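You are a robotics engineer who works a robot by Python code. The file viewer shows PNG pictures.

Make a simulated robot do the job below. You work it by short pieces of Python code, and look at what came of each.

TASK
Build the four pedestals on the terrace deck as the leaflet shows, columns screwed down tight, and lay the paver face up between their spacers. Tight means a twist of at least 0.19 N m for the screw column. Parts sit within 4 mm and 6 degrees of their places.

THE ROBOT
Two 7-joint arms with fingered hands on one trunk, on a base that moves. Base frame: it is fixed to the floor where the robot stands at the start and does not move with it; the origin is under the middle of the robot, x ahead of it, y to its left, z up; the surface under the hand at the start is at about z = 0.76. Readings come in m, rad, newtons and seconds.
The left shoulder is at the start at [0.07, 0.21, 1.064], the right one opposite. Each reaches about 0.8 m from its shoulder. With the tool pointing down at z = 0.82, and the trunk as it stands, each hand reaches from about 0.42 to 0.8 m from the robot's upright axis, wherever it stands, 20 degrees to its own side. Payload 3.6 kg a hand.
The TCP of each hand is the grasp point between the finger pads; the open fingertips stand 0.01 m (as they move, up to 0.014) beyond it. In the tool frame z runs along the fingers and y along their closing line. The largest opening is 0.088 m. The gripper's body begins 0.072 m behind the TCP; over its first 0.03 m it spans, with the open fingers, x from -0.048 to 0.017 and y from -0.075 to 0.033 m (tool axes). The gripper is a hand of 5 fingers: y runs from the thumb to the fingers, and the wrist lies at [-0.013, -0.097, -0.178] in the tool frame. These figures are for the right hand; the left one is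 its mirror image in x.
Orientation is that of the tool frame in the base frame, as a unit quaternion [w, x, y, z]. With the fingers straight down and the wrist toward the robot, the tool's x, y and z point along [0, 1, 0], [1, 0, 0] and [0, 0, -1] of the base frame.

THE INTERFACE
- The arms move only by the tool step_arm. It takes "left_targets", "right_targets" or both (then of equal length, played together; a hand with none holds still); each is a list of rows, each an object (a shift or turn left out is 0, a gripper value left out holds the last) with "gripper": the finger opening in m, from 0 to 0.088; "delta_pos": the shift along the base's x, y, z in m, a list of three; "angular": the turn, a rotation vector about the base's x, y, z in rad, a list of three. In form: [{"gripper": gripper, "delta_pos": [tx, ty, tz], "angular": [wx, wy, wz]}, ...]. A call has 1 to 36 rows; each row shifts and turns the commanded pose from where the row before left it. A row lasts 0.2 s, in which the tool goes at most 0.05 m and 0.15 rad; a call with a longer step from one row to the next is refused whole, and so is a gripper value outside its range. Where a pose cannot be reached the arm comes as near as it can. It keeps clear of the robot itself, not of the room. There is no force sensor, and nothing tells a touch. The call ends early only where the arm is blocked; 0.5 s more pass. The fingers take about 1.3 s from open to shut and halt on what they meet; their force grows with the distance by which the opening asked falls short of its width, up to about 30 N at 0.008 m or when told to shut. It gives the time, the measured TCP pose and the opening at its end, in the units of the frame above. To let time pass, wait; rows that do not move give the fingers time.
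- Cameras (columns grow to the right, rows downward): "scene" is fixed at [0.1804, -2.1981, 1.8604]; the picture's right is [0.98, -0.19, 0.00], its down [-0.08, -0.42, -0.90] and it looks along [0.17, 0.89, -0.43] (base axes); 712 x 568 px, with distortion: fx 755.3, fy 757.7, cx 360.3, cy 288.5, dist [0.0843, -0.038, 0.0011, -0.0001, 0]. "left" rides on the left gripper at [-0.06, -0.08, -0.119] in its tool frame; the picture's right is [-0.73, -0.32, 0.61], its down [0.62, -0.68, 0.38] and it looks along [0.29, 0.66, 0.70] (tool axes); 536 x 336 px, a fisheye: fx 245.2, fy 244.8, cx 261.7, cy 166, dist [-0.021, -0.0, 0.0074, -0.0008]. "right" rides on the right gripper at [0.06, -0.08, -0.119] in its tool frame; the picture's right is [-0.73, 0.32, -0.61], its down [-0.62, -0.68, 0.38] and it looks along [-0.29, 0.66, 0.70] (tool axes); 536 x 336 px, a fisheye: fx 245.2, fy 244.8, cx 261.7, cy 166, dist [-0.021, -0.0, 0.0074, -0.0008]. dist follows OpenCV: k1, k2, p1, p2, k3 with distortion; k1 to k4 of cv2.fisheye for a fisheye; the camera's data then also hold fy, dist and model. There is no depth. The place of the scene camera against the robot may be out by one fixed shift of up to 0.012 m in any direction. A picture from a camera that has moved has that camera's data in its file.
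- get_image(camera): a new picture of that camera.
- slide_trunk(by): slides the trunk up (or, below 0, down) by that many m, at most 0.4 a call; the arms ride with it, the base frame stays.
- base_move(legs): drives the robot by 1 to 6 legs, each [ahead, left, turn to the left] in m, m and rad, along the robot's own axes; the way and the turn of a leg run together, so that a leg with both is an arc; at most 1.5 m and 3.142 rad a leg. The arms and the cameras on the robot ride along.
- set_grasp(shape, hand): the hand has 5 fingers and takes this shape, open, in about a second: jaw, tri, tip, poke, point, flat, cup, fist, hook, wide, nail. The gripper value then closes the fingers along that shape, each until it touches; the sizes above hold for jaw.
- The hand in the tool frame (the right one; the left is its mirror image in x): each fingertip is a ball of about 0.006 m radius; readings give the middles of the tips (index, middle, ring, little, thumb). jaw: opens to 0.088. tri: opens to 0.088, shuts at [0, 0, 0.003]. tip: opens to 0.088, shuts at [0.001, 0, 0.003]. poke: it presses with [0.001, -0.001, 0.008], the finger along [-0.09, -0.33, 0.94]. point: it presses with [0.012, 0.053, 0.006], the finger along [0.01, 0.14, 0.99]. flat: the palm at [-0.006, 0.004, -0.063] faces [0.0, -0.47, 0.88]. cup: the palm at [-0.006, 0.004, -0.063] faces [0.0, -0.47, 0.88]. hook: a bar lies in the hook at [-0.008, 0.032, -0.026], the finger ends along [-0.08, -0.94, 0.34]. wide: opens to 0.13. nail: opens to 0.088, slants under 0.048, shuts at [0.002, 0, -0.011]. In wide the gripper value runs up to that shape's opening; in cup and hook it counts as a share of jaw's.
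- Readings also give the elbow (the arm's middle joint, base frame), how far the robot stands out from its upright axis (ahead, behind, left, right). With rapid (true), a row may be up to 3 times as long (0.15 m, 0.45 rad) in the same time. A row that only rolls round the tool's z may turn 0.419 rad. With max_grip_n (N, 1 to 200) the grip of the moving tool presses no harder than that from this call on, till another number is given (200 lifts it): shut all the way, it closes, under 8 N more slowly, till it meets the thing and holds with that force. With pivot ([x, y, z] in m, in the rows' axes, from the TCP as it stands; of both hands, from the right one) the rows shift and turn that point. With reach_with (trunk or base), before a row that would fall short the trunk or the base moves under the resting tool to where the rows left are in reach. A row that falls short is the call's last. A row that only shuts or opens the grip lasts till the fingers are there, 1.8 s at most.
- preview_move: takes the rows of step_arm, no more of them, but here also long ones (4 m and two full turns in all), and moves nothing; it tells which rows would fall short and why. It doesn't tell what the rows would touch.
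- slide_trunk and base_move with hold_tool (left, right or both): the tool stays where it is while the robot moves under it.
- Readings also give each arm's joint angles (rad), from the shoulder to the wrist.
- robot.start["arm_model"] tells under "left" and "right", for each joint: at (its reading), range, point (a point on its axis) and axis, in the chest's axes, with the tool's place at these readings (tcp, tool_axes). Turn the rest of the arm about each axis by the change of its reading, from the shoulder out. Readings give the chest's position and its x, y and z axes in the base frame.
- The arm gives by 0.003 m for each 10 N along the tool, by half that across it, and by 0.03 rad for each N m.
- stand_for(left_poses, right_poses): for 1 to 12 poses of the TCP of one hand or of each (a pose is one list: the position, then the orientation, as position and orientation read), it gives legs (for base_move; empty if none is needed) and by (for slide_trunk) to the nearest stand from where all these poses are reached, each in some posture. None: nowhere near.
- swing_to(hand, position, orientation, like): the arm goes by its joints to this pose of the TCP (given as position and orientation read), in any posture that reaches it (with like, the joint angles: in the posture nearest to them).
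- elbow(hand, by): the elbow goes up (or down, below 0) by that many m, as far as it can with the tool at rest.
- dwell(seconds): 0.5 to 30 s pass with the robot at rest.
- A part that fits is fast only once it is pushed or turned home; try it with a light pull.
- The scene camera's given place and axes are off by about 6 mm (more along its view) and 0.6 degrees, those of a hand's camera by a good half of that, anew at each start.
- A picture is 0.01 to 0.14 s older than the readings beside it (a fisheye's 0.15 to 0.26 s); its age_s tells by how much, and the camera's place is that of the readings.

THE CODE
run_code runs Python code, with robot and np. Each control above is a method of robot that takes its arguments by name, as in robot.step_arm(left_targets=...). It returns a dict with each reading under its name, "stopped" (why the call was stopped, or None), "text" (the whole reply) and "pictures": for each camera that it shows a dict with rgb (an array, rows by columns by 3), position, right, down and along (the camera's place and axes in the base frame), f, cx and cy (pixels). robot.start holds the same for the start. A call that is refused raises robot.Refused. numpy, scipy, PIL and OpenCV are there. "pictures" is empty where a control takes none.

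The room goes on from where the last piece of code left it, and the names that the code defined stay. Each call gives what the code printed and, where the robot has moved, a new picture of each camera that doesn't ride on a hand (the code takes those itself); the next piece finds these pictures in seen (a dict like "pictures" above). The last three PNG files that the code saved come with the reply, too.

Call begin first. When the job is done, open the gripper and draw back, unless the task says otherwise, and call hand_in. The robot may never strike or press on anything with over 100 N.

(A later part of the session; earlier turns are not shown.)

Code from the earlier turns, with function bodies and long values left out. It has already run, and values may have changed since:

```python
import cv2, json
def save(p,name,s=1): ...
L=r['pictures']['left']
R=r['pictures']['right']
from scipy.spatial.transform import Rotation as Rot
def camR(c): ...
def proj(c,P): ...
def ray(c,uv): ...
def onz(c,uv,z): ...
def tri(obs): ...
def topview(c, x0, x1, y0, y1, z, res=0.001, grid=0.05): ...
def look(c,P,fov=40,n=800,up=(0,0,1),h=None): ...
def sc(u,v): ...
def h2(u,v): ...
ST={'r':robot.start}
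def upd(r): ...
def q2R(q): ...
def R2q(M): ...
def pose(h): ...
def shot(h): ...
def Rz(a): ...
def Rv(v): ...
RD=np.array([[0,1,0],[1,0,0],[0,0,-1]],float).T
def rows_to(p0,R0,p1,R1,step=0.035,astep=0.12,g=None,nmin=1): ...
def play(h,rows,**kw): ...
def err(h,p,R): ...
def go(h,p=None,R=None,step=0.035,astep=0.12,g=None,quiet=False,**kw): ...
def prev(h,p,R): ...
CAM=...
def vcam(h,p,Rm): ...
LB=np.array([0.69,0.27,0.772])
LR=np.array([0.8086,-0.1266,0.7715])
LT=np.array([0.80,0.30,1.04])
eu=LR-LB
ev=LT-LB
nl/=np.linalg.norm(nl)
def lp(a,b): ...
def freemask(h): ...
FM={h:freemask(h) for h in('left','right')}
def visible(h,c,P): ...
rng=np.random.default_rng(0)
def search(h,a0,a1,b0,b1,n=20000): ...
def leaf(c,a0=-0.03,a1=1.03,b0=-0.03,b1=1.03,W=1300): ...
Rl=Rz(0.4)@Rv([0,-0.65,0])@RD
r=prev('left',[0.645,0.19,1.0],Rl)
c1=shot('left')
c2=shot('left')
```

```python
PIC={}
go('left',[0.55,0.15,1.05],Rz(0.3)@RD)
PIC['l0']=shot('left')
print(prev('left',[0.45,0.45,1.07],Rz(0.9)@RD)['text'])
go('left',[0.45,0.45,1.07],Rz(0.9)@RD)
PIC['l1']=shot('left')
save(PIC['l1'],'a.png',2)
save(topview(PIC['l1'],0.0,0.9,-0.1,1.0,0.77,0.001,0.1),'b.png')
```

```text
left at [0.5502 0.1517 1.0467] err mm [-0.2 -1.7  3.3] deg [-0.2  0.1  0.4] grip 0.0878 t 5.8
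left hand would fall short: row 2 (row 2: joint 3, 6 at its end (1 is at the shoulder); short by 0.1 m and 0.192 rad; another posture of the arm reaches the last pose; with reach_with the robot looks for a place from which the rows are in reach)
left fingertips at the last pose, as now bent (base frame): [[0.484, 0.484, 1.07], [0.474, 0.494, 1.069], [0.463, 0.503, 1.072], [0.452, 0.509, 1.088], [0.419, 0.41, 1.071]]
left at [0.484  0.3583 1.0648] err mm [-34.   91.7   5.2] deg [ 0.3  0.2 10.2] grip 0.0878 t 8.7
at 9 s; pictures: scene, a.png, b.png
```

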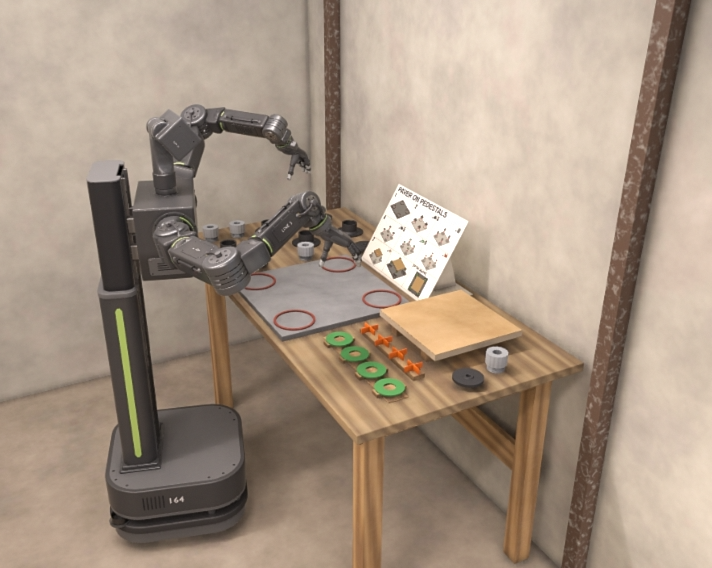

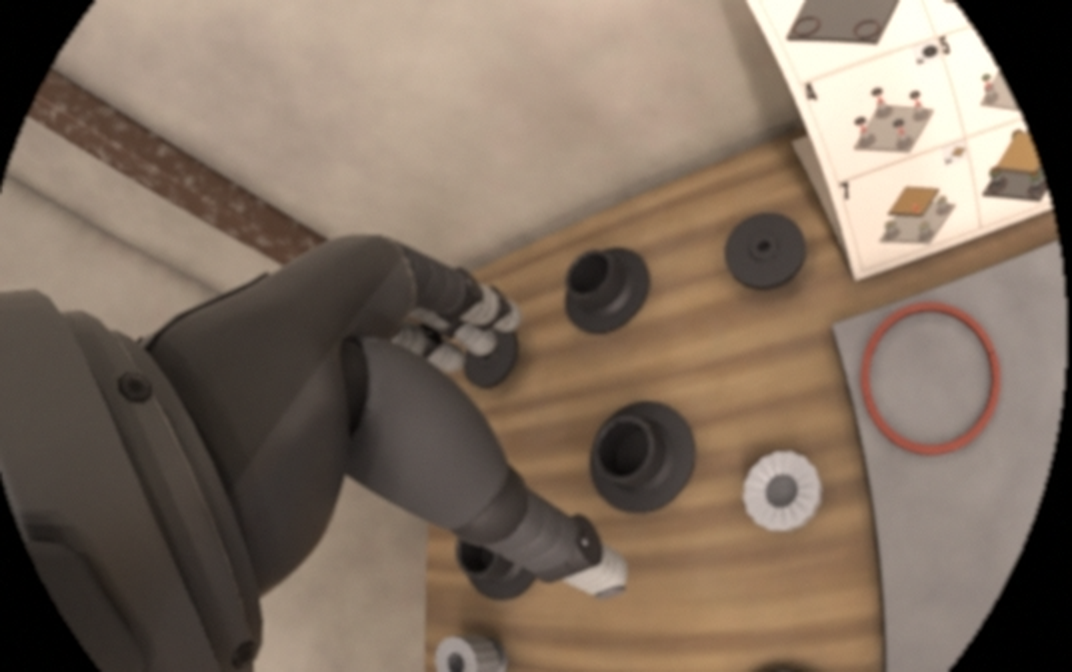

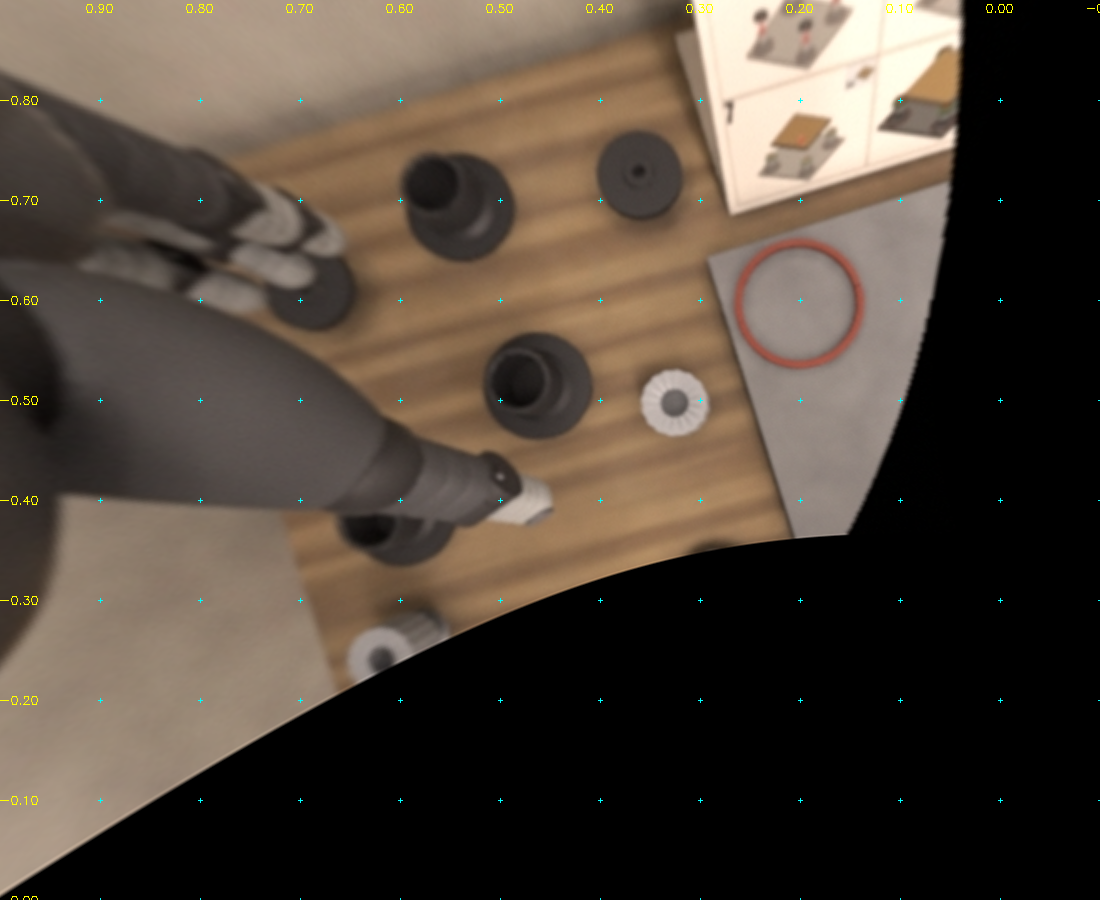

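```python
AM=robot.start['arm_model']
def rod(a,t):
    a=np.asarray(a);K=np.array([[0,-a[2],a[1]],[a[2],0,-a[0]],[-a[1],a[0],0]]);return np.eye(3)+np.sin(t)*K+(1-np.cos(t))*K@K
KM={}
for h in('left','right'):
    m=AM[h];ax=np.array(m['axis']);ax/=np.linalg.norm(ax,axis=1)[:,None]
    U,_,Vt=np.linalg.svd(np.array(m['tool_axes']).T)
    KM[h]=dict(at=np.array(m['at']),rng=np.array(m['range']),pt=np.array(m['point']),ax=ax,tcp=np.array(m['tcp']),R=U@Vt)
def fk(h,q,full=False):
    m=KM[h];Rm=np.eye(3);t=np.zeros(3);pts=[];axs=[]
    for i in range(7):
        pts.append(Rm@m['pt'][i]+t);axs.append(Rm@m['ax'][i])
        Ri=rod(m['ax'][i],q[i]-m['at'][i]);ti=m['pt'][i]-Ri@m['pt'][i]
        t=Rm@ti+t;Rm=Rm@Ri
    p=Rm@m['tcp']+t;Rt=Rm@m['R']
    return (p,Rt,np.array(pts),np.array(axs)) if full else (p,Rt)
def chest(r=None):
    r=r or ST['r'];return np.array(r['chest position']),np.array(r['chest axes']).T
def ik(h,p,Rt,q0,it=60,margin=0.03):
    m=KM[h];lo=m['rng'][:,0]+margin;hi=m['rng'][:,1]-margin;q=np.clip(np.array(q0,float),lo,hi)
    for k in range(it):
        pp,RR,pts,axs=fk(h,q,True)
        e=np.r_[p-pp,0.3*Rot.from_matrix(Rt@RR.T).as_rotvec()]
        if np.linalg.norm(e)<3e-4: return q,True
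        J=np.r_[np.cross(axs,pp-pts).T,0.3*axs.T];act=np.ones(7,bool)
        for z in range(3):
            Ja=J*act;dq=Ja.T@np.linalg.solve(Ja@Ja.T+1e-4*np.eye(6),e)
            bad=((q<=lo+1e-9)&(dq<0))|((q>=hi-1e-9)&(dq>0))
            if not bad.any():break
            act&=~bad
        s=np.abs(dq).max()
        if s>0.3:dq*=0.3/s
        q=np.clip(q+dq,lo,hi)
    return q,False
r=ST['r'];cp,cR=chest()
for h in('left','right'):
    p,Rm=fk(h,r[h+'_joint angles']);print(h,r[h+'_joint angles'],cp+cR@p-pose(h)[0],Rot.from_matrix(cR@Rm@pose(h)[1].T).as_rotvec())
print(r['text'])
def yawrange(h,pc,q0,lean=0):
    out=[]
    q,ok=ik(h,pc,Rv([0,-lean,0])@RD,q0,200)
    if not ok: return None
    for s in(-1,1):
        qq=q.copy();a=0
        while abs(a)<3.2:
            q2,ok=ik(h,pc,Rz(a+s*0.1)@Rv([0,-lean,0])@RD,qq,25)
            if not ok or np.abs(q2-qq).max()>0.6:break
            qq=q2;a+=s*0.1
        out.append(round(np.degrees(a)))
    return out
for dz in(-0.2,-0.3,-0.4,-0.5):
    print('dz',dz)
    for x in(0.3,0.4,0.5,0.6,0.7):
        print(x,[yawrange('right',np.array([x,y,dz]),KM['right']['at']) for y in(0.1,0,-0.15,-0.3,-0.45)])
```

```text
left [2.824, 0.979, -2.552, 1.937, 1.531, -1.414, 1.408] [-0.0015 -0.     -0.    ] [ 0.      0.0008 -0.0016]
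right [1.763, 1.211, -1.389, 1.972, 1.33, -1.408, 0.766] [-0.0009 -0.0001  0.0026] [ 0.0004 -0.003   0.0006]
clock: 8.7
left_position: [0.484, 0.3583, 1.0648]
left_orientation: [0.003, 0.412, 0.911, -0.002]
left_grip_width: 0.0878
left_shape: jaw
left_fingertips: [[-0.0058, 0.0491, 0.0017], [0.0093, 0.0496, 0.0029], [0.0229, 0.0504, 0.0006], [0.0359, 0.0483, -0.0161], [-0.0005, -0.0503, 0.0005]]
left_joint angles: [2.824, 0.979, -2.552, 1.937, 1.531, -1.414, 1.408]
left_elbow: [0.1505, 0.4577, 1.2325]
left hand out of reach, approached as far as the arm can: row 8 (row 8: joint 3, 6 at its end (1 is at the shoulder); short by 0.032 m and 0.07 rad)
right_position: [0.512, -0.2957, 1.0088]
right_orientation: [-0.001, 0.707, 0.707, -0.001]
right_grip_width: 0.0878
right_shape: jaw
right_fingertips: [[0.0053, 0.0497, 0.0019], [-0.0089, 0.0497, 0.0031], [-0.0239, 0.0508, -0.0002], [-0.0355, 0.0475, -0.0166], [0.0001, -0.0499, 0.0013]]
right_joint angles: [1.763, 1.211, -1.389, 1.972, 1.33, -1.408, 0.766]
right_elbow: [0.2008, -0.4888, 1.0968]
left joints allow a turn about the tool's z of: [1.92, 0.0]
trunk travel left (down, up): [-0.6, 0.34]
robot x, y, heading: [-0.0019, 0.0019, 0.002]
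stands out: [0.576, 0.267, 0.534, 0.556]
chest position: [0.0016, 0.0003, 1.0653]
chest axes: [[1.0, 0.0, -0.0011], [0.0, 1.0, 0.0], [0.0011, 0.0, 1.0]]
dz -0.2
0.3 [[-29, 183], None, None, None, [-29, 160]]
0.4 [[-40, 166], [-103, 178], None, [-11, 126], [-46, 74]]
0.5 [[-46, 138], [-80, 143], [-92, 138], [-69, 115], [-69, 80]]
0.6 [[-34, 97], [-63, 109], [-74, 109], [-86, 86], [-92, 57]]
0.7 [None, [-29, 52], [-63, 63], [-74, 46], [-63, 6]]
dz -0.3
0.3 [[0, 183], [-17, 23], None, None, [-63, 103]]
0.4 [[-34, 183], [-80, 80], [-63, 183], [-40, 166], [-63, 109]]
0.5 [[-40, 138], [-86, 149], [-103, 155], [-97, 132], [-103, 92]]
0.6 [[-34, 92], [-63, 109], [-86, 109], [-97, 92], [-109, 52]]
0.7 [None, [-23, 46], [-57, 52], [-69, 40], None]
dz -0.4
0.3 [None, [-11, 103], [-52, 183], [-29, 183], [-80, 183]]
0.4 [[-29, 166], [-57, 183], [-57, 69], [-86, 183], [-138, 143]]
0.5 [[-40, 126], [-80, 63], [-115, 52], [-132, 132], [-138, 86]]
0.6 [[-23, 69], [-57, 86], [-92, 97], [-109, 74], [-97, 34]]
0.7 [None, None, [-34, 29], [-46, 17], None]
dz -0.5
0.3 [[-6, 183], None, [-74, 183], [-40, 183], [-120, 17]]
0.4 [[-34, 149], [-69, 183], [-63, 183], [-92, 183], [-172, 115]]
0.5 [[-34, 57], [-74, 115], [-115, 132], [-138, 109], [-126, 52]]
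0.6 [None, [-29, 57], [-69, 29], [-80, 11], [-63, 0]]
0.7 [None, None, None, None, None]
at 9 s; pictures: none, as the robot has not moved
```

```python
go('left',[0.52,0.25,1.03],Rz(0.2)@RD)
r=upd(robot.slide_trunk(by=0.1))
r=upd(robot.base_move(legs=[[-0.12,-0.13,0.0],[0,0,0.295]]))
print(r['text'])
PIC['l2']=shot('left');PIC['r2']=shot('right')
save(PIC['l2'],'a.png',2);save(PIC['r2'],'b.png',2)
```

```text
left at [0.516  0.2509 1.029 ] err mm [ 4.  -0.9  1. ] deg [-0.3 -0.   0.4] grip 0.0878 t 10.3
clock: 14.7
left_position: [0.3003, 0.2568, 1.1297]
left_orientation: [-0.001, 0.514, 0.858, 0.002]
left_grip_width: 0.0878
left_shape: jaw
left_fingertips: [[-0.0058, 0.0491, 0.0017], [0.0093, 0.0496, 0.0029], [0.0229, 0.0504, 0.0006], [0.0359, 0.0483, -0.0161], [-0.0005, -0.0503, 0.0005]]
left_joint angles: [2.546, 0.916, -2.309, 1.981, 1.508, -1.166, 1.173]
left_elbow: [-0.0564, 0.3453, 1.3231]
right_position: [0.4558, -0.2677, 1.1104]
right_orientation: [-0.001, 0.595, 0.803, -0.001]
right_grip_width: 0.0878
right_shape: jaw
right_fingertips: [[0.0053, 0.0497, 0.0019], [-0.0089, 0.0497, 0.0031], [-0.0239, 0.0508, -0.0002], [-0.0355, 0.0475, -0.0166], [0.0001, -0.0499, 0.0013]]
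right_joint angles: [1.765, 1.21, -1.391, 1.972, 1.33, -1.41, 0.768]
right_elbow: [0.2156, -0.5379, 1.1957]
trunk travel left (down, up): [-0.7, 0.24]
robot x, y, heading: [-0.1202, -0.1317, 0.292]
stands out: [0.579, 0.267, 0.518, 0.556]
chest position: [-0.1185, -0.1331, 1.1651]
chest axes: [[0.9567, 0.291, -0.0013], [-0.291, 0.9567, 0.0003], [0.0013, 0.0, 1.0]]
at 15 s; pictures: scene, a.png, b.png
```

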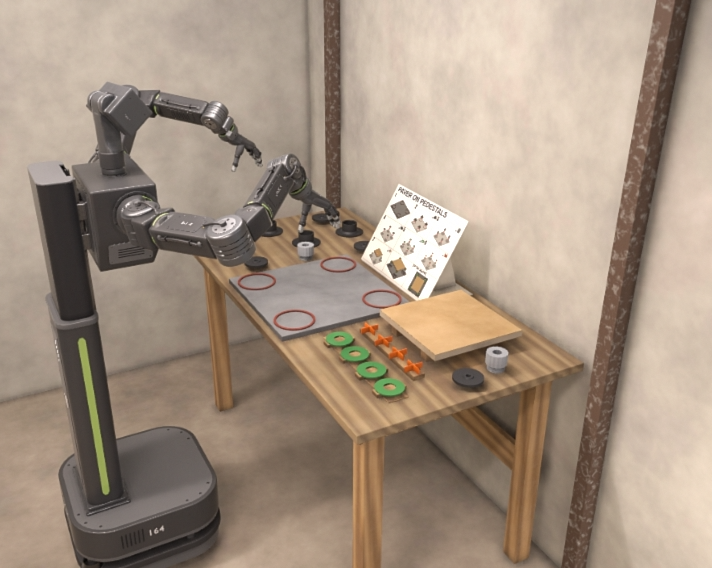

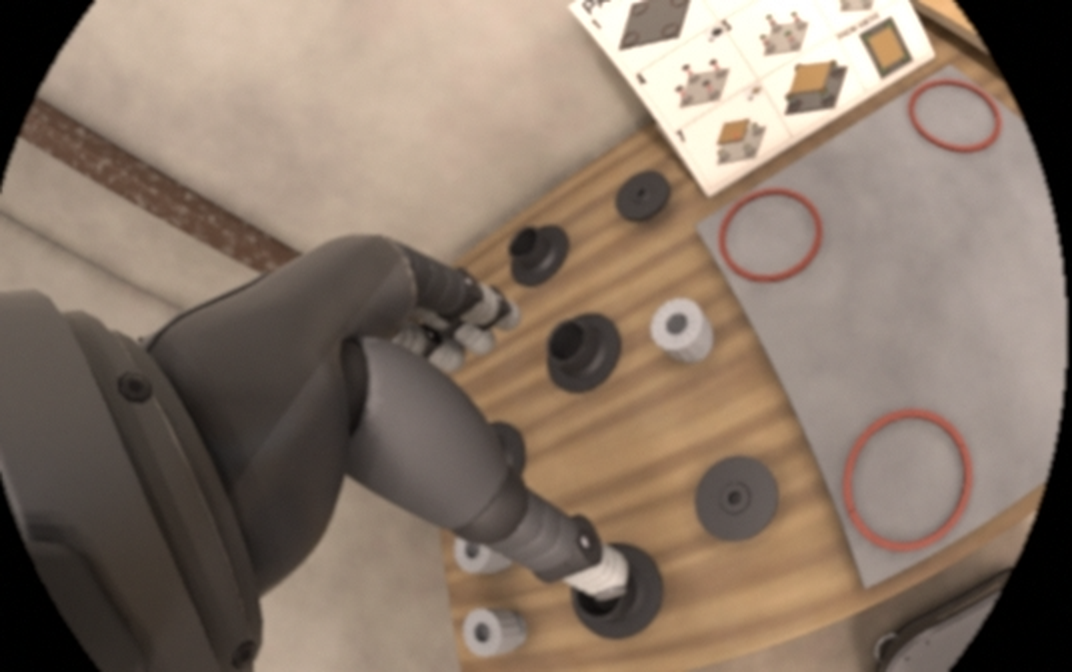

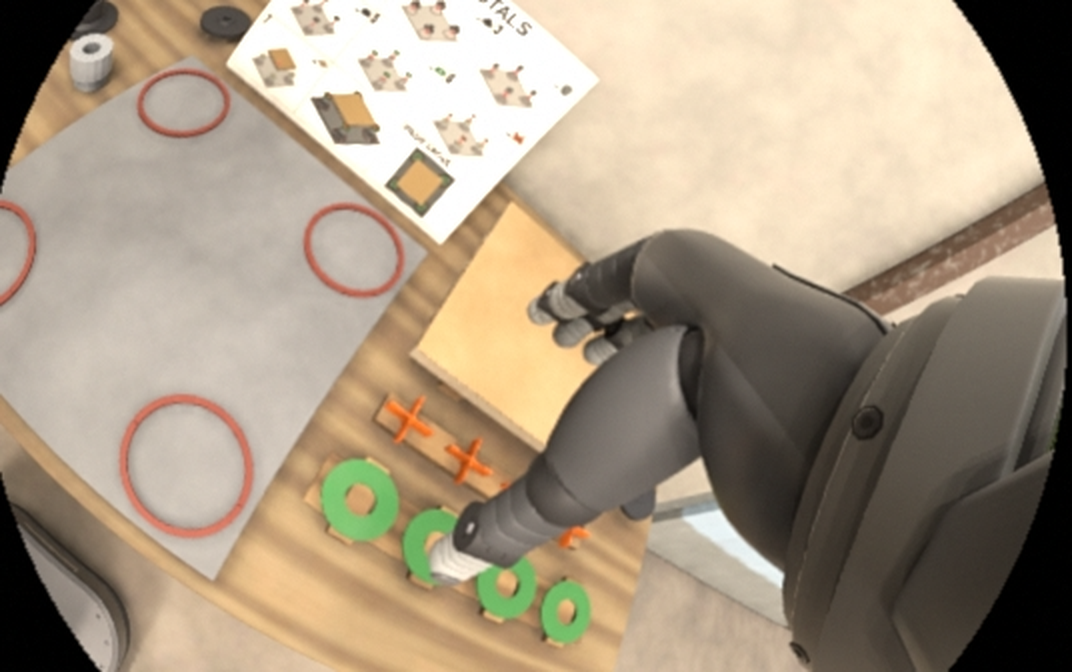

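```python
TH=0.295;O=np.array([0.497,0.017,0.0])
def W(u,v,z): return O+Rz(TH)@np.array([u,v,z])
def T(p): return (np.array(p)-O)@Rz(TH)
def RT(yaw=0,lean=0,roll=0): return Rz(TH+np.radians(yaw))@Rv([0,-np.radians(lean),0])@Rv([np.radians(roll),0,0])@RD
def can(h,p,R):
    t=prev(h,p,R)['text'];return t.startswith('every row is in reach'),t.split('\n')[0]
def sgo(h,p=None,R=None,**kw):
    p0,R0=pose(h);p=p0 if p is None else p;R=R0 if R is None else R
    ok,t=can(h,p,R)
    if not ok: print('NOT MOVED:',t);return False
    r=go(h,p,R,**kw);return not r['stopped']
def shot(h):
    c=robot.get_image(camera=h)['pictures'][h]
    if h!='scene': c['hand']=h;c['tcp'],c['tR']=pose(h)
    return c
CAL={'left':[],'right':[]}
PIC['r2']['hand']='right';PIC['l2']['hand']='left'
CAL['right']+=[R,PIC['r2']];CAL['left']+=[L,PIC['l0'],PIC['l1'],PIC['l2']]
sgo('left',W(-0.12,0.36,1.05),RT(10))
for (u,v,z,yaw,lean) in [(-0.08,-0.25,0.98,0,0),(-0.10,-0.22,0.87,0,5),(-0.10,-0.22,0.87,-30,5),(0.0,-0.18,0.9,20,15),(0.0,-0.1,0.95,50,10),(-0.05,-0.02,0.88,70,0),(-0.02,0.0,0.98,30,0),(0.02,-0.02,0.88,10,20),(-0.15,-0.05,0.95,10,25),(-0.15,-0.22,0.9,20,30)]:
    if sgo('right',W(u,v,z),RT(yaw,lean)): CAL['right'].append(shot('right'))
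def sheet(cs,name,n=3):
    ims=[c['rgb'] if isinstance(c,dict) else c for c in cs]
    while len(ims)%n: ims.append(np.zeros_like(ims[0]))
    save(np.vstack([np.hstack(ims[i:i+n]) for i in range(0,len(ims),n)]),name)
sheet(CAL['right'],'a.png')
```

```text
left at [0.2794 0.3251 1.0491] err mm [-1.9  1.5  0.9] deg [-0.2 -0.1  0.1] grip 0.0878 t 16.0
right at [ 0.4918 -0.2473  0.98  ] err mm [1.3 1.8 0. ] deg [ 0.  -0.2 -0. ] grip 0.0875 t 18.1
right at [ 0.465  -0.2222  0.8696] err mm [ 0.3 -0.4  0.4] deg [0.  0.2 0.1] grip 0.0875 t 19.5
right at [ 0.4673 -0.2204  0.8688] err mm [-2.  -2.2  1.2] deg [-0.2 -0.   0.1] grip 0.0875 t 20.9
right at [ 0.5511 -0.1567  0.902 ] err mm [-1.8  1.5 -2. ] deg [-0.1 -0.1 -0. ] grip 0.0875 t 23.1
right at [ 0.5234 -0.0786  0.9492] err mm [ 2.7 -0.1  0.8] deg [-0.1  0.4 -0. ] grip 0.0875 t 24.6
right at [ 0.4544 -0.0164  0.8794] err mm [ 0.6 -0.3  0.6] deg [ 0.2 -0.3 -0. ] grip 0.0875 t 26.1
right at [0.4803 0.012  0.9812] err mm [-2.4 -0.8 -1.2] deg [ 0.1  0.3 -0.1] grip 0.0875 t 28.6
right at [0.518  0.0023 0.8797] err mm [4.  1.4 0.3] deg [-0.3 -0.2 -0.1] grip 0.0876 t 30.1
right at [ 0.3709 -0.0752  0.9477] err mm [-2.9  0.7  2.3] deg [ 0.2 -0.   0.1] grip 0.0876 t 32.6
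right at [ 0.4164 -0.2382  0.9023] err mm [ 1.   1.1 -2.3] deg [-0.1  0.2  0.1] grip 0.0876 t 34.8
at 35 s; pictures: scene, a.png
```

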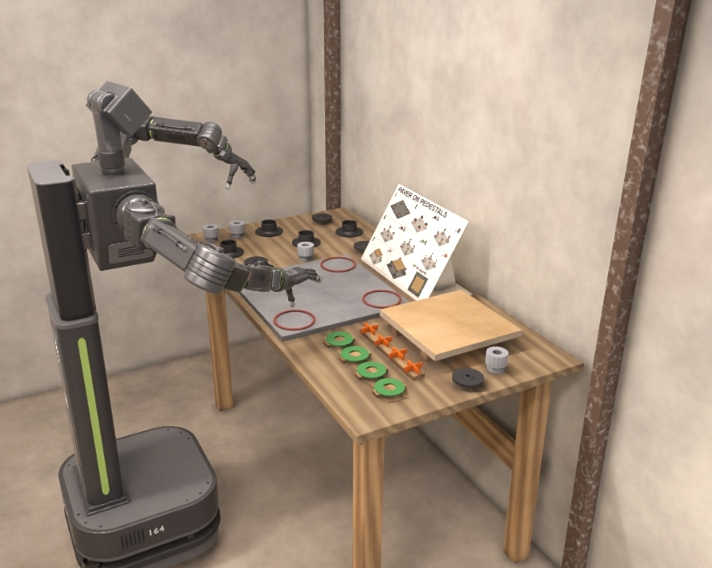

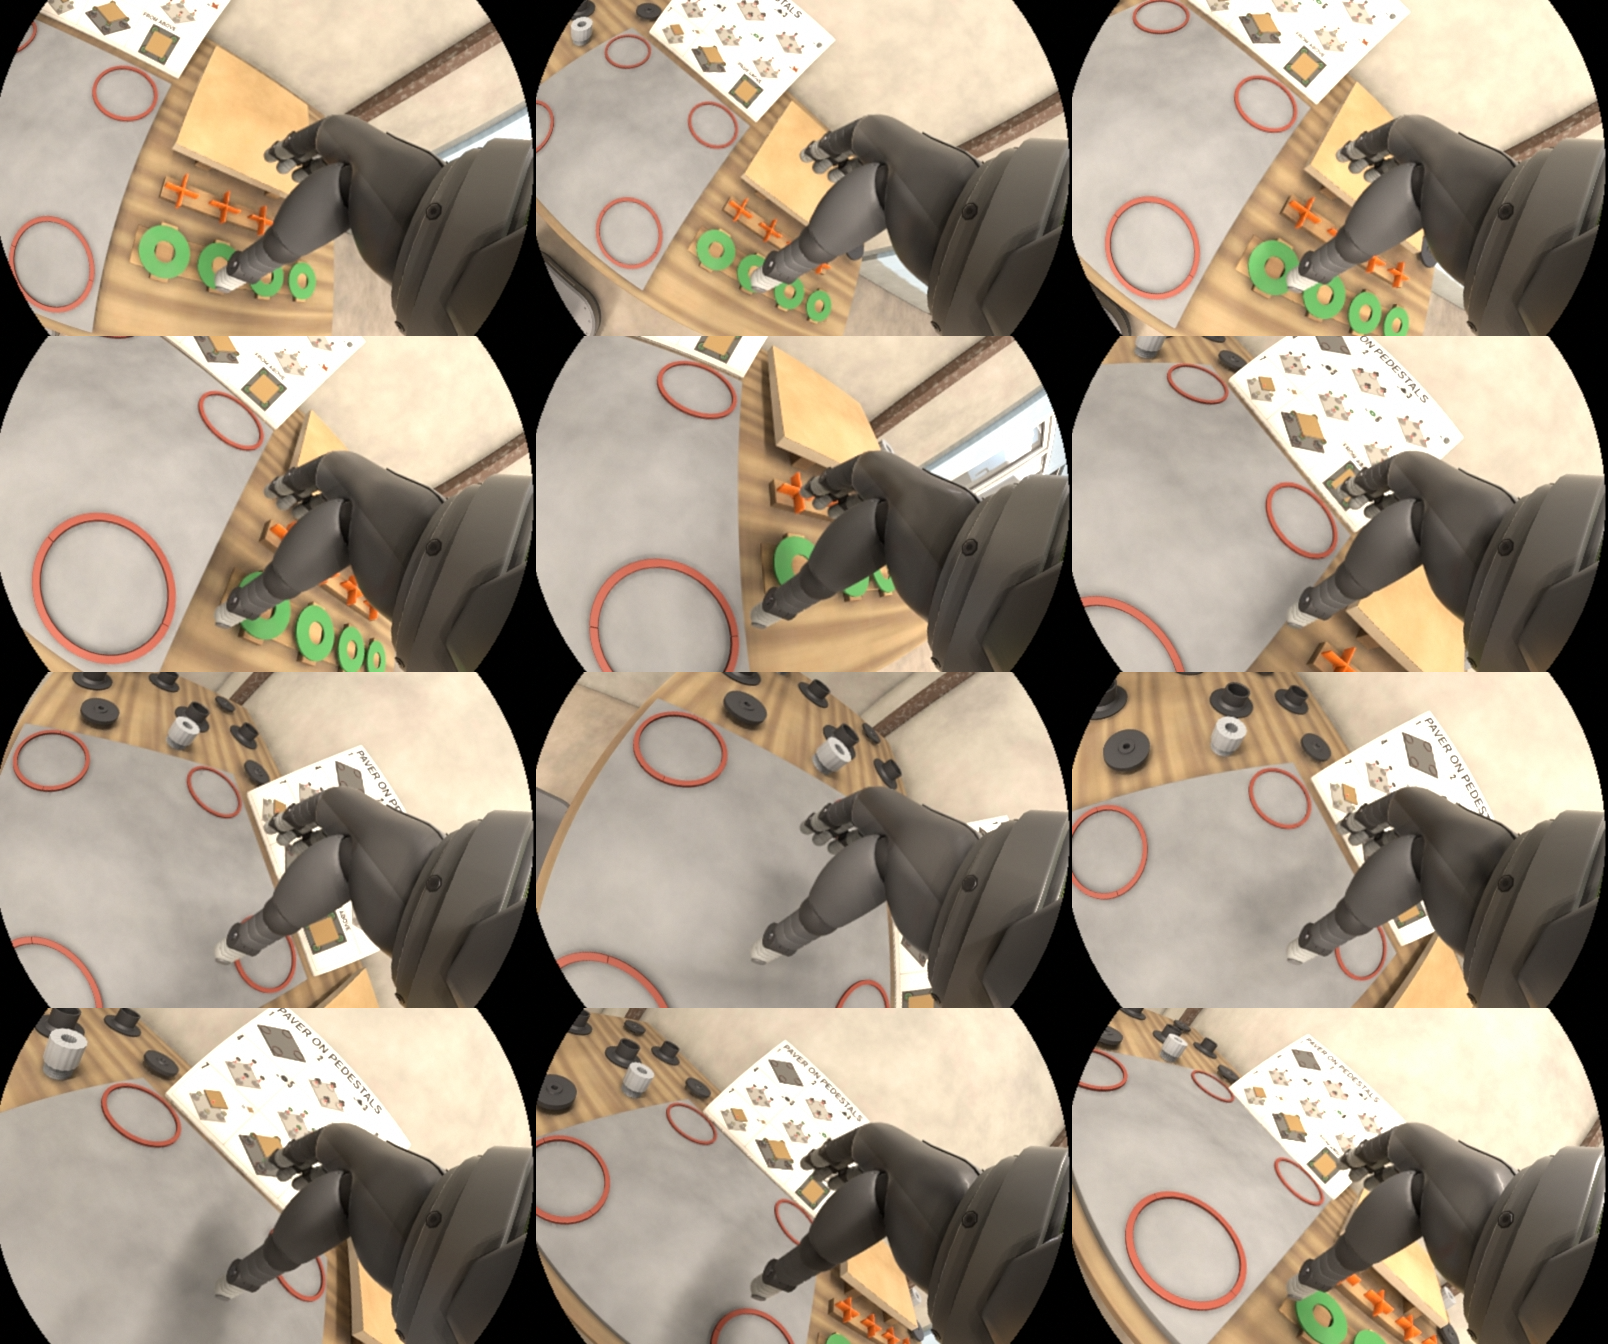

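```python
sgo('right',W(-0.12,-0.33,1.0),RT(0,5))
for (u,v,z,yaw,lean) in [(-0.08,0.25,0.98,0,0),(-0.10,0.21,0.89,0,5),(-0.10,0.21,0.89,30,5),(0.0,0.18,0.92,-20,15),(0.0,0.1,0.95,-50,10),(-0.05,0.04,0.88,-70,0),(-0.02,0.02,0.98,-30,0),(0.02,0.02,0.88,-10,20),(-0.15,0.05,0.95,-10,25),(-0.15,0.22,0.92,-20,30)]:
    if sgo('left',W(u,v,z),RT(yaw,lean)): CAL['left'].append(shot('left'))
sheet(CAL['left'],'a.png')
```

```text
right at [ 0.4764 -0.3331  1.0021] err mm [ 1.7 -0.5 -2.1] deg [-0.1 -0.1 -0.3] grip 0.0876 t 36.4
left at [0.3465 0.2347 0.9815] err mm [ 1.3 -1.8 -1.5] deg [0.1 0.2 0.1] grip 0.0878 t 37.7
left at [0.3402 0.1865 0.8898] err mm [0.1 2.4 0.2] deg [ 0.5  0.1 -0. ] grip 0.0878 t 39.5
left at [0.3387 0.1928 0.8882] err mm [ 1.6 -3.9  1.8] deg [-0.2 -0.3 -0.1] grip 0.0878 t 40.9
left at [0.4444 0.1872 0.9201] err mm [ 0.3  2.  -0.1] deg [-0.2  0.  -0. ] grip 0.0878 t 43.8
left at [0.4678 0.1132 0.9524] err mm [ 0.1 -0.5 -2.4] deg [-0.1 -0.1  0.2] grip 0.0878 t 45.4
left at [0.4364 0.0427 0.8791] err mm [ 1.1 -2.   0.9] deg [ 0.4  0.1 -0. ] grip 0.0878 t 47.3
left at [0.4729 0.031  0.9786] err mm [-0.9 -0.7  1.4] deg [ 0.  -0.4 -0. ] grip 0.0878 t 49.1
left at [0.5105 0.0408 0.88  ] err mm [-0.2  1.2  0. ] deg [-0.4  0.   0.1] grip 0.0878 t 50.8
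left at [0.3402 0.0193 0.951 ] err mm [-1.3  1.9 -1. ] deg [ 0.2  0.1 -0.2] grip 0.0878 t 52.7
left at [0.2905 0.183  0.9218] err mm [-1.   0.9 -1.8] deg [ 0.1 -0.2  0.1] grip 0.0878 t 54.2
at 54 s; pictures: scene, a.png
```

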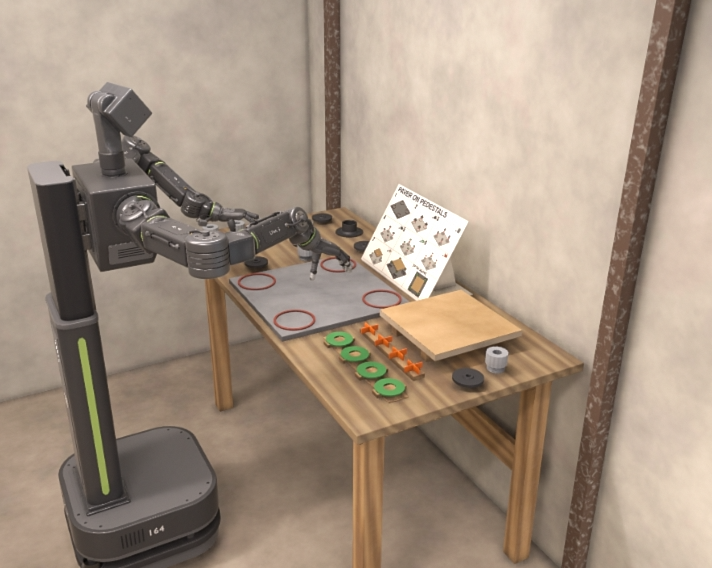

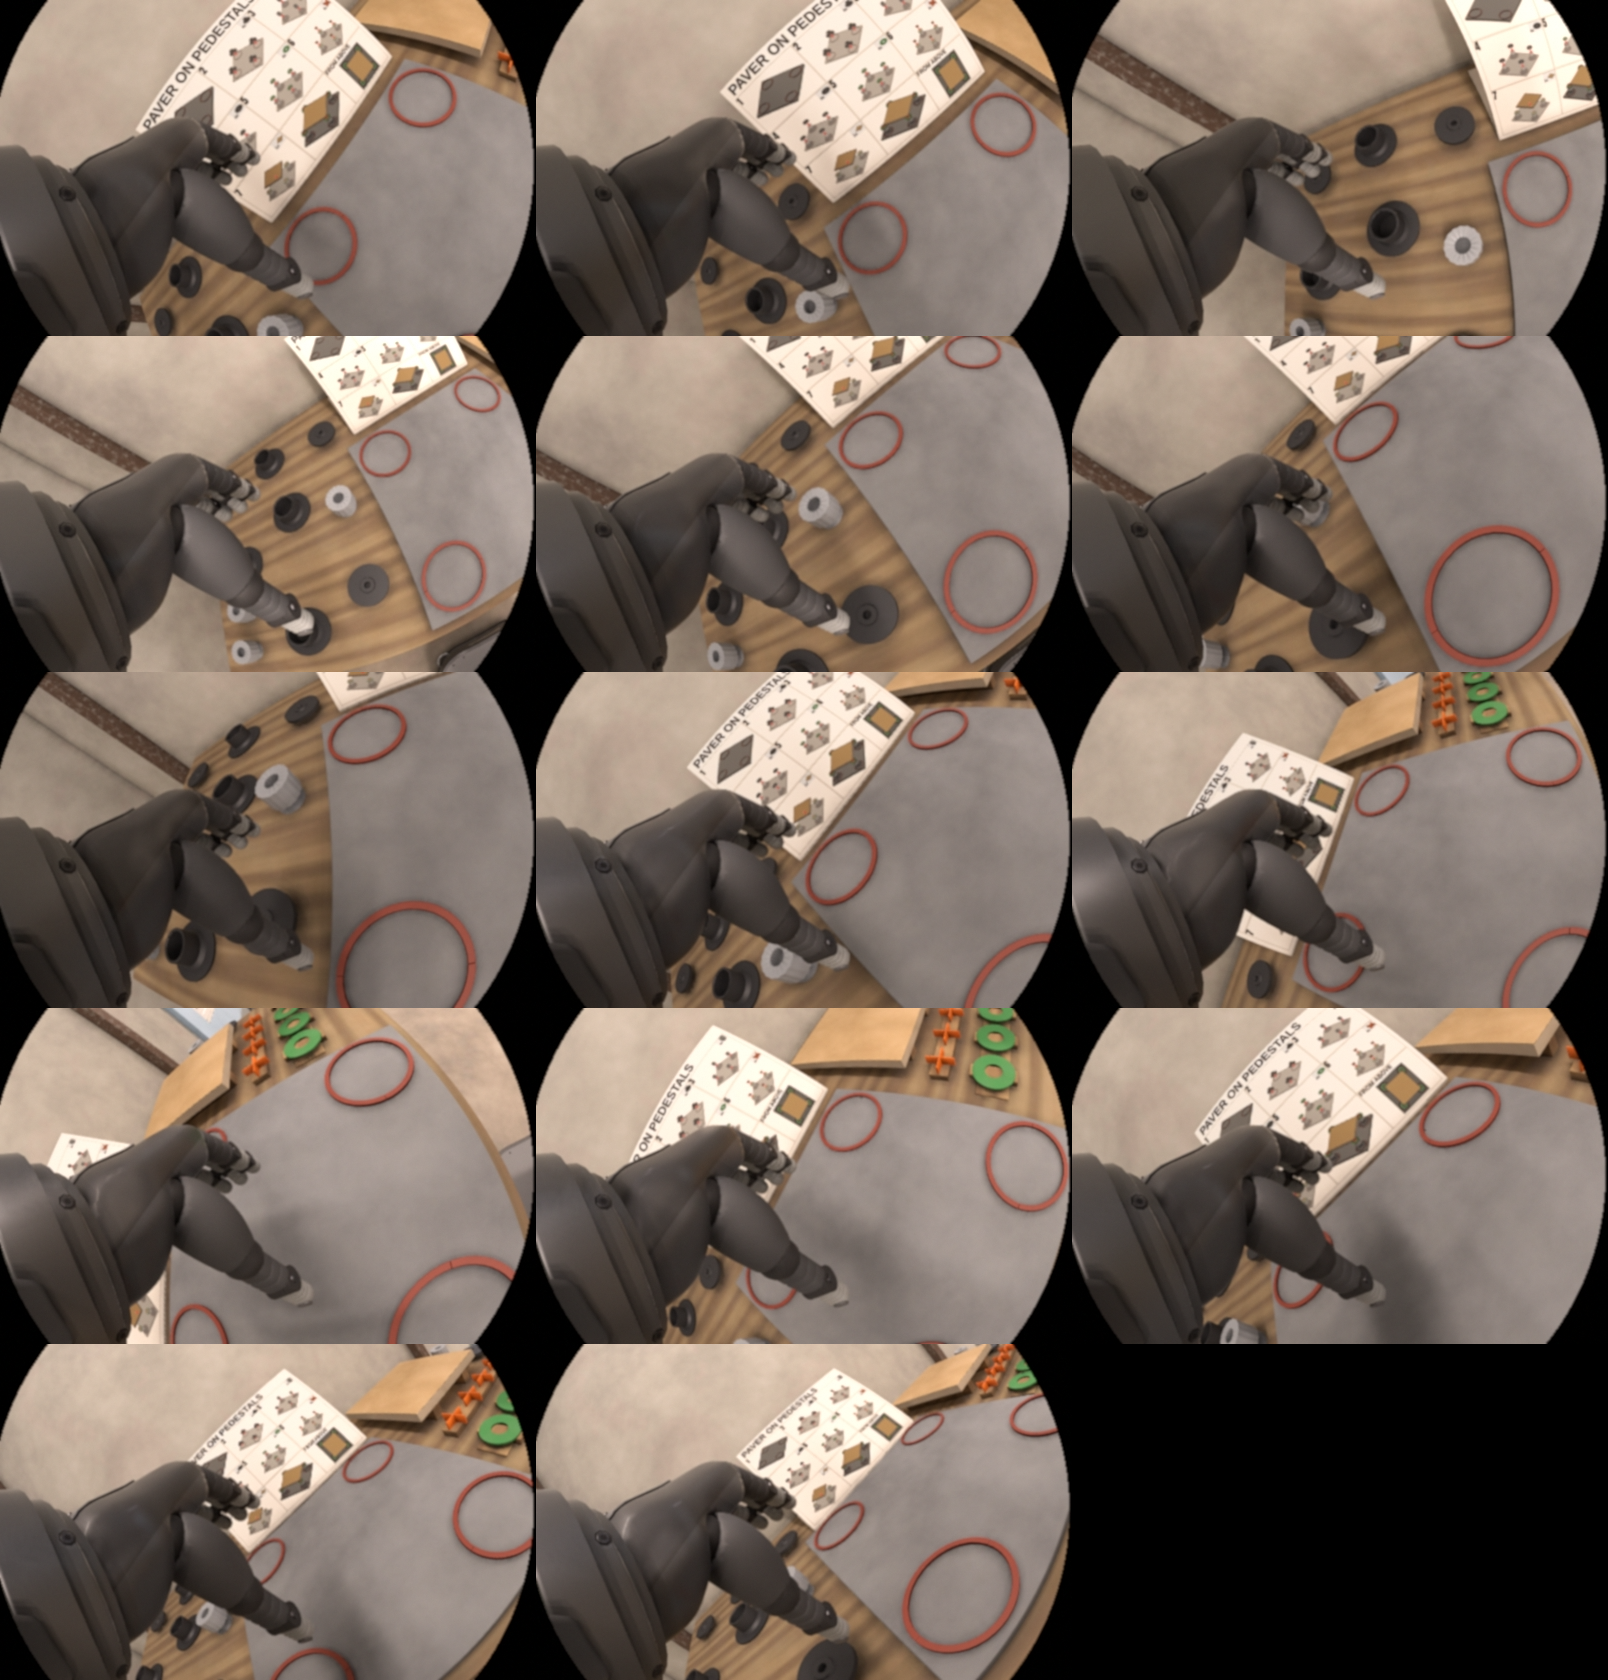

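```python
for h in CAL:
    for c in CAL[h]:
        if 'tcp' in c: print(h,c['tR'].T@(c['position']-c['tcp']),Rot.from_matrix(CAM[h][1].T@camR(c)@c['tR']).as_rotvec())
from scipy.ndimage import map_coordinates
from scipy.optimize import least_squares
COR={'left':np.zeros(6),'right':np.zeros(6)}
def fix(c,h=None,x=None):
    h=h or c['hand'];x=COR[h] if x is None else x
    c=dict(c);raw=c.get('raw') or (np.array(c['position']),camR(c));c['raw']=raw;c['hand']=h
    U,_,Vt=np.linalg.svd(raw[1]);M=U@Vt
    c['position']=raw[0]+M.T@x[:3];M=Rv(x[3:6])@M;c['right'],c['down'],c['along']=M;return c
RING=np.array([[0.70,-0.085],[0.60,0.205],[0.39,-0.172],[0.30,0.12]]);RZ=0.775;RR=0.06
def ringpts(c,h,cen,z,r0,w):
    im=c['rgb'].astype(float);red=(im[...,0]-0.5*im[...,1]-0.5*im[...,2])/(im.sum(-1)/3+20)-0.9*np.clip((im[...,1]-im[...,2])/(im.sum(-1)/3+20),0,1)
    out=[];rs=np.linspace(r0-w,r0+w,61)
    for a in np.arange(0,2*np.pi,2*np.pi/48):
        P=np.c_[cen[0]+rs*np.cos(a),cen[1]+rs*np.sin(a),np.full(61,z)]
        if not visible(h,c,P[::10]).all():continue
        uv=proj(c,P);v=map_coordinates(red,[uv[:,1],uv[:,0]],order=1)
        b=max(v[0],v[-1]);pk=v.max()
        if pk-b<0.15:continue
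        wt=np.clip(v-(b+pk)/2,0,None);out.append((uv*wt[:,None]).sum(0)/wt.sum())
    return np.array(out)
for it,w in enumerate((0.025,0.016,0.013)):
    OBS=[]
    for h in CAL:
        for i,c in enumerate(CAL[h]):
            cf=fix(c,h)
            for k in range(4):
                pts=ringpts(cf,h,RING[k],RZ,RR,w)
                if len(pts)>=10:OBS.append((h,i,k,pts))
    def res(x,split=False):
        out=[]
        for h,i,k,pts in OBS:
            cf=fix(CAL[h][i],h,x[10:16] if h=='left' else x[16:22])
            P=onz(cf,pts,x[8]);d=P[:,:2]-x[2*k:2*k+2];r=np.linalg.norm(d,axis=1)
            Q=P.copy();Q[:,:2]=x[2*k:2*k+2]+d/r[:,None]*x[9]
            dist=np.linalg.norm(P-cf['position'],axis=1);dn=np.c_[d/r[:,None],np.zeros(len(r))];v=(P-cf['position'])/dist[:,None]
            t=np.cross(dn,[0,0,1]);n=np.cross(v,t);n/=np.linalg.norm(n,axis=1)[:,None]
            out.append((r-x[9])*np.abs((n*dn).sum(1))*1e3)
        if split:return out
        return np.concatenate(out+[x[10:13]/0.003,x[13:16]/0.006,x[16:19]/0.003,x[19:22]/0.006])
    s=least_squares(res,np.r_[RING.ravel(),RZ,RR,COR['left'],COR['right']],loss='soft_l1',f_scale=1.0,x_scale=0.001)
    x=s.x;RING=x[:8].reshape(4,2);RZ,RR=x[8:10];COR['left']=x[10:16];COR['right']=x[16:22]
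    print(len(OBS),RING.ravel(),RZ,RR,COR,np.sqrt(np.mean(s.fun**2)))
print([ (h[0],i,k,round(float(np.sqrt(np.mean(o**2))),1)) for (h,i,k,p),o in zip(OBS,res(x,True))])
```

```text
left [-0.0595 -0.0793 -0.119 ] [-0.0007  0.0009  0.0014]
left [-0.0588 -0.0787 -0.1208] [-0.0015 -0.0022  0.0055]
left [-0.0619 -0.08   -0.1202] [-0.0009 -0.0001  0.0013]
left [-0.0605 -0.0797 -0.1205] [ 0.0013 -0.0015  0.0029]
left [-0.0585 -0.0797 -0.1184] [-0.0006  0.0004  0.0006]
left [-0.0616 -0.0773 -0.1206] [-0.0019 -0.0009  0.0009]
left [-0.0615 -0.0797 -0.1193] [-0.0023 -0.0013  0.0032]
left [-0.0607 -0.0789 -0.119 ] [0.0005 0.     0.0047]
left [-0.0609 -0.0792 -0.1184] [0.0005 0.0001 0.002 ]
left [-0.0604 -0.0783 -0.1197] [-0.0008 -0.0015  0.0006]
right [ 0.0609 -0.0806 -0.1193] [-0.0002  0.0024  0.0001]
right [ 0.0595 -0.0789 -0.1216] [-0.0035  0.0024 -0.0011]
right [ 0.0596 -0.0794 -0.1212] [-0.0026  0.0014  0.0004]
right [ 0.0607 -0.0794 -0.1189] [-0.0014  0.0016  0.0014]
right [ 0.0593 -0.0777 -0.1188] [-0.0021  0.0015 -0.0005]
right [ 0.0611 -0.0803 -0.1201] [-0.0008  0.0019 -0.0005]
right [ 0.0609 -0.0791 -0.1195] [-0.0042  0.0032 -0.0003]
right [ 0.0604 -0.0792 -0.1199] [-0.0027  0.0029  0.0012]
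right [ 0.0606 -0.0797 -0.1193] [-0.0015  0.005  -0.0009]
right [ 0.0607 -0.0791 -0.1198] [-0.009   0.0029 -0.0006]
64 [ 0.6847 -0.0858  0.5935  0.2039  0.3951 -0.1779  0.3044  0.1114] 0.7774630211033884 0.05887657271833387 {'left': array([0.0029, 0.    , 0.0038, 0.0047, 0.0013, 0.0004]), 'right': array([-0.0027,  0.0048,  0.0001, -0.0029, -0.0044, -0.0053])} 1.4626449829996635
73 [ 0.6848 -0.0859  0.5936  0.2038  0.395  -0.1779  0.3043  0.1115] 0.7778472801510206 0.05890358682884131 {'left': array([ 0.0026, -0.0002,  0.0035,  0.0044,  0.0011,  0.0001]), 'right': array([-0.0023,  0.0045, -0.0005, -0.0023, -0.0046, -0.0053])} 1.4527017439629006
74 [ 0.6848 -0.086   0.5936  0.2038  0.395  -0.178   0.3043  0.1115] 0.7779776520155001 0.05892219143946231 {'left': array([ 0.0024, -0.0002,  0.0035,  0.0041,  0.0009,  0.    ]), 'right': array([-0.002 ,  0.0043, -0.0006, -0.002 , -0.0042, -0.0051])} 1.4396245600857995
[('l', 0, 0, 0.7), ('l', 0, 1, 0.6), ('l', 1, 0, 3.3), ('l', 1, 1, 3.2), ('l', 2, 1, 0.1), ('l', 3, 0, 0.4), ('l', 3, 1, 0.7), ('l', 3, 3, 0.4), ('l', 4, 0, 1.7), ('l', 4, 1, 1.8), ('l', 4, 3, 0.8), ('l', 5, 0, 1.7), ('l', 5, 1, 1.2), ('l', 5, 3, 1.3), ('l', 6, 1, 3.1), ('l', 6, 3, 1.9), ('l', 7, 0, 0.7), ('l', 7, 1, 1.3), ('l', 7, 3, 0.7), ('l', 8, 0, 1.6), ('l', 8, 1, 1.6), ('l', 8, 2, 1.7), ('l', 8, 3, 1.1), ('l', 9, 1, 0.7), ('l', 9, 2, 0.4), ('l', 9, 3, 1.0), ('l', 10, 0, 0.9), ('l', 10, 1, 2.0), ('l', 10, 2, 0.7), ('l', 11, 0, 0.6), ('l', 11, 1, 1.0), ('l', 12, 0, 0.2), ('l', 12, 1, 0.2), ('l', 12, 2, 0.3), ('l', 12, 3, 0.4), ('l', 13, 0, 1.0), ('l', 13, 1, 0.4), ('l', 13, 2, 1.1), ('l', 13, 3, 0.9), ('r', 0, 0, 0.9), ('r', 0, 2, 0.7), ('r', 1, 0, 0.6), ('r', 1, 1, 0.7), ('r', 1, 2, 0.3), ('r', 1, 3, 0.1), ('r', 2, 0, 0.8), ('r', 2, 1, 1.0), ('r', 2, 2, 1.0),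 ('r', 3, 0, 2.0), ('r', 3, 2, 1.6), ('r', 4, 0, 3.8), ('r', 4, 2, 0.8), ('r', 5, 0, 2.8), ('r', 5, 1, 2.2), ('r', 5, 2, 2.9), ('r', 6, 0, 1.2), ('r', 6, 1, 1.3), ('r', 6, 2, 1.8), ('r', 6, 3, 0.6), ('r', 7, 0, 0.8), ('r', 7, 2, 0.4), ('r', 7, 3, 1.6), ('r', 8, 0, 0.9), ('r', 8, 1, 1.4), ('r', 8, 3, 0.9), ('r', 9, 1, 1.7), ('r', 10, 0, 0.4), ('r', 10, 1, 0.8), ('r', 10, 2, 0.8), ('r', 10, 3, 0.9), ('r', 11, 0, 1.2), ('r', 11, 1, 1.7), ('r', 11, 2, 0.4), ('r', 11, 3, 1.1)]
at 54 s; pictures: none, as the robot has not moved
```

```python
def ringfit(c,h=None):
    h=h or c['hand'];cf=fix(c,h);out={}
    for k in range(4):
        pts=ringpts(cf,h,RING[k],RZ,RR,0.013)
        if len(pts)>=24:
            P=onz(cf,pts,RZ)[:,:2]
            s=least_squares(lambda x:np.linalg.norm(P-x[:2],axis=1)-x[2],np.r_[RING[k],RR])
            out[k]=np.round((s.x-np.r_[RING[k],RR])*1e3,1).tolist()
    return out
def rep(tag):
    c=shot('left');r=ST['r'];cp,cR=chest();p,Rm=fk('left',r['left_joint angles'])
    print(tag,r['clock'],'tcp',pose('left')[0],'fk',cp+cR@p,'cam',c['position'],c['age_s'],ringfit(c),r['robot x, y, heading'])
rep('now')
upd(robot.dwell(seconds=0.5));rep('dwell')
upd(robot.dwell(seconds=1));rep('dwell')
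for i in range(3):
    play('left',[dict(delta_pos=[0,0,0])]);rep('zero')
for i in range(3):
    play('left',[dict(delta_pos=[0.02,0,0])]*2);rep('fwd')
    upd(robot.dwell(seconds=0.5));rep('dwell')
    play('left',[dict(delta_pos=[-0.02,0,0])]*2);rep('back')
    upd(robot.dwell(seconds=0.5));rep('dwell')
```

```text
now 54.2 tcp [0.2905 0.183  0.9218] fk [0.291  0.183  0.9232] cam [0.1598 0.13   0.9868] 0.217 {0: [-0.5, 1.5, -0.5], 1: [0.0, 0.4, -0.4], 2: [1.8, 1.4, -0.3], 3: [1.1, 0.9, 0.2]} [-0.1201, -0.1317, 0.292]
dwell 54.7 tcp [0.29   0.1834 0.9217] fk [0.2908 0.1833 0.9232] cam [0.1594 0.1302 0.9868] 0.227 {0: [0.7, -0.2, -0.4], 1: [0.9, -0.6, -0.3], 2: [2.2, -0.4, -0.3], 3: [1.2, -0.4, 0.4]} [-0.1202, -0.1317, 0.292]
dwell 55.7 tcp [0.2901 0.1833 0.9218] fk [0.2908 0.1834 0.9233] cam [0.1595 0.1301 0.9869] 0.225 {0: [0.7, -0.2, -0.4], 1: [1.0, -0.6, -0.2], 2: [2.0, -0.4, -0.2], 3: [1.1, -0.3, 0.4]} [-0.1201, -0.1317, 0.292]
zero 56.7 tcp [0.2907 0.1826 0.9223] fk [0.2913 0.1826 0.9237] cam [0.1594 0.1299 0.9864] 0.231 {0: [1.0, -0.8, -0.3], 1: [1.1, -1.1, -0.2], 2: [1.8, -0.7, -0.2], 3: [1.0, -0.7, 0.3]} [-0.1201, -0.1317, 0.292]
zero 56.9 tcp [0.2922 0.1834 0.9231] fk [0.2918 0.1831 0.9245] cam [0.1595 0.1298 0.9865] 0.214 {0: [-0.1, 0.1, -0.3], 1: [-0.2, -0.5, -0.2], 2: [0.8, 0.5, -0.2], 3: [0.1, 0.1, 0.2]} [-0.1201, -0.1317, 0.292]
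zero 57.2 tcp [0.2922 0.1834 0.9231] fk [0.2918 0.183  0.9245] cam [0.1595 0.1298 0.9865] 0.213 {0: [-0.6, 0.2, -0.3], 1: [-0.5, -0.5, -0.3], 2: [0.6, 0.6, -0.2], 3: [-0.0, 0.2, 0.2]} [-0.1201, -0.1317, 0.292]
fwd 58.1 tcp [0.3305 0.1832 0.9227] fk [0.3302 0.1813 0.9253] cam [0.1996 0.1283 0.9886] 0.212 {1: [8.4, -0.5, 0.5], 3: [5.5, -0.7, 0.6]} [-0.1201, -0.1317, 0.292]
dwell 58.6 tcp [0.3305 0.1827 0.9226] fk [0.3304 0.1813 0.9253] cam [0.1982 0.13   0.9889] 0.221 {0: [5.1, -0.6, 0.4], 1: [4.3, 1.7, 0.6], 3: [1.1, 1.4, 0.6]} [-0.1201, -0.1317, 0.292]
back 59.6 tcp [0.2877 0.1811 0.9226] fk [0.2883 0.1817 0.9244] cam [0.1565 0.1293 0.9866] 0.227 {0: [-4.9, 1.3, -0.4], 1: [-4.3, -0.7, -0.5], 2: [-1.7, 1.2, -0.4], 3: [-2.2, 0.1, 0.1]} [-0.1202, -0.1317, 0.292]
dwell 60.1 tcp [0.2877 0.1812 0.9225] fk [0.2881 0.1827 0.9232] cam [0.1565 0.1294 0.9867] 0.202 {0: [-0.7, 0.4, -0.4], 1: [-1.2, -0.5, -0.5], 2: [1.3, 0.2, -0.2], 3: [0.3, 0.0, 0.2]} [-0.1201, -0.1317, 0.292]
fwd 61.2 tcp [0.3279 0.1847 0.9222] fk [0.3271 0.1821 0.9237] cam [0.1956 0.1301 0.9871] 0.224 {0: [-1.1, 0.3, -0.3], 1: [-0.4, -0.3, 0.0], 3: [-0.7, -0.3, 0.3]} [-0.1202, -0.1317, 0.292]
dwell 61.7 tcp [0.3278 0.1843 0.9224] fk [0.3269 0.1819 0.9238] cam [0.1956 0.1298 0.9872] 0.234 {0: [-2.1, 1.0, -0.3], 1: [-1.6, -0.2, -0.2], 3: [-0.9, 0.2, 0.2]} [-0.1202, -0.1317, 0.292]
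back 62.5 tcp [0.2885 0.1849 0.9205] fk [0.2868 0.1833 0.9225] cam [0.1562 0.1313 0.985 ] 0.206 {1: [-7.9, -0.8, -0.7], 2: [-4.0, 2.5, -0.5], 3: [-4.7, 0.2, -0.3]} [-0.1202, -0.1317, 0.292]
dwell 63.0 tcp [0.2884 0.1852 0.9208] fk [0.2867 0.1836 0.9228] cam [0.1561 0.1317 0.9855] 0.215 {0: [0.8, 0.2, -0.2], 1: [-0.3, -0.0, -0.2], 2: [1.2, -0.0, 0.1], 3: [0.1, 0.3, 0.2]} [-0.1201, -0.1317, 0.292]
fwd 63.9 tcp [0.3276 0.1842 0.9205] fk [0.3263 0.1847 0.9205] cam [0.1967 0.1314 0.9849] 0.204 {0: [7.0, -0.6, 0.0], 1: [5.5, -0.4, 0.2], 3: [4.9, -0.7, 0.2]} [-0.1201, -0.1317, 0.292]
dwell 64.4 tcp [0.3276 0.1841 0.9205] fk [0.3266 0.1843 0.9208] cam [0.1966 0.1312 0.9847] 0.213 {0: [1.4, -0.7, -0.2], 1: [0.9, -1.0, -0.0], 3: [0.8, -1.0, 0.3]} [-0.1201, -0.1317, 0.292]
back 65.3 tcp [0.2873 0.1844 0.9231] fk [0.286  0.1839 0.9221] cam [0.1555 0.1311 0.985 ] 0.202 {0: [-4.4, -0.8, -0.3], 1: [-4.2, -1.9, -0.3], 2: [-3.0, 0.1, -0.2], 3: [-3.1, -0.8, -0.0]} [-0.1202, -0.1317, 0.292]
dwell 65.8 tcp [0.2874 0.1844 0.9231] fk [0.2861 0.184  0.9223] cam [0.1556 0.1313 0.9852] 0.211 {0: [-0.5, -0.1, -0.4], 1: [-0.6, -1.1, -0.3], 2: [0.5, 0.5, -0.2], 3: [0.1, -0.2, 0.0]} [-0.1201, -0.1317, 0.292]
at 66 s; pictures: scene
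```

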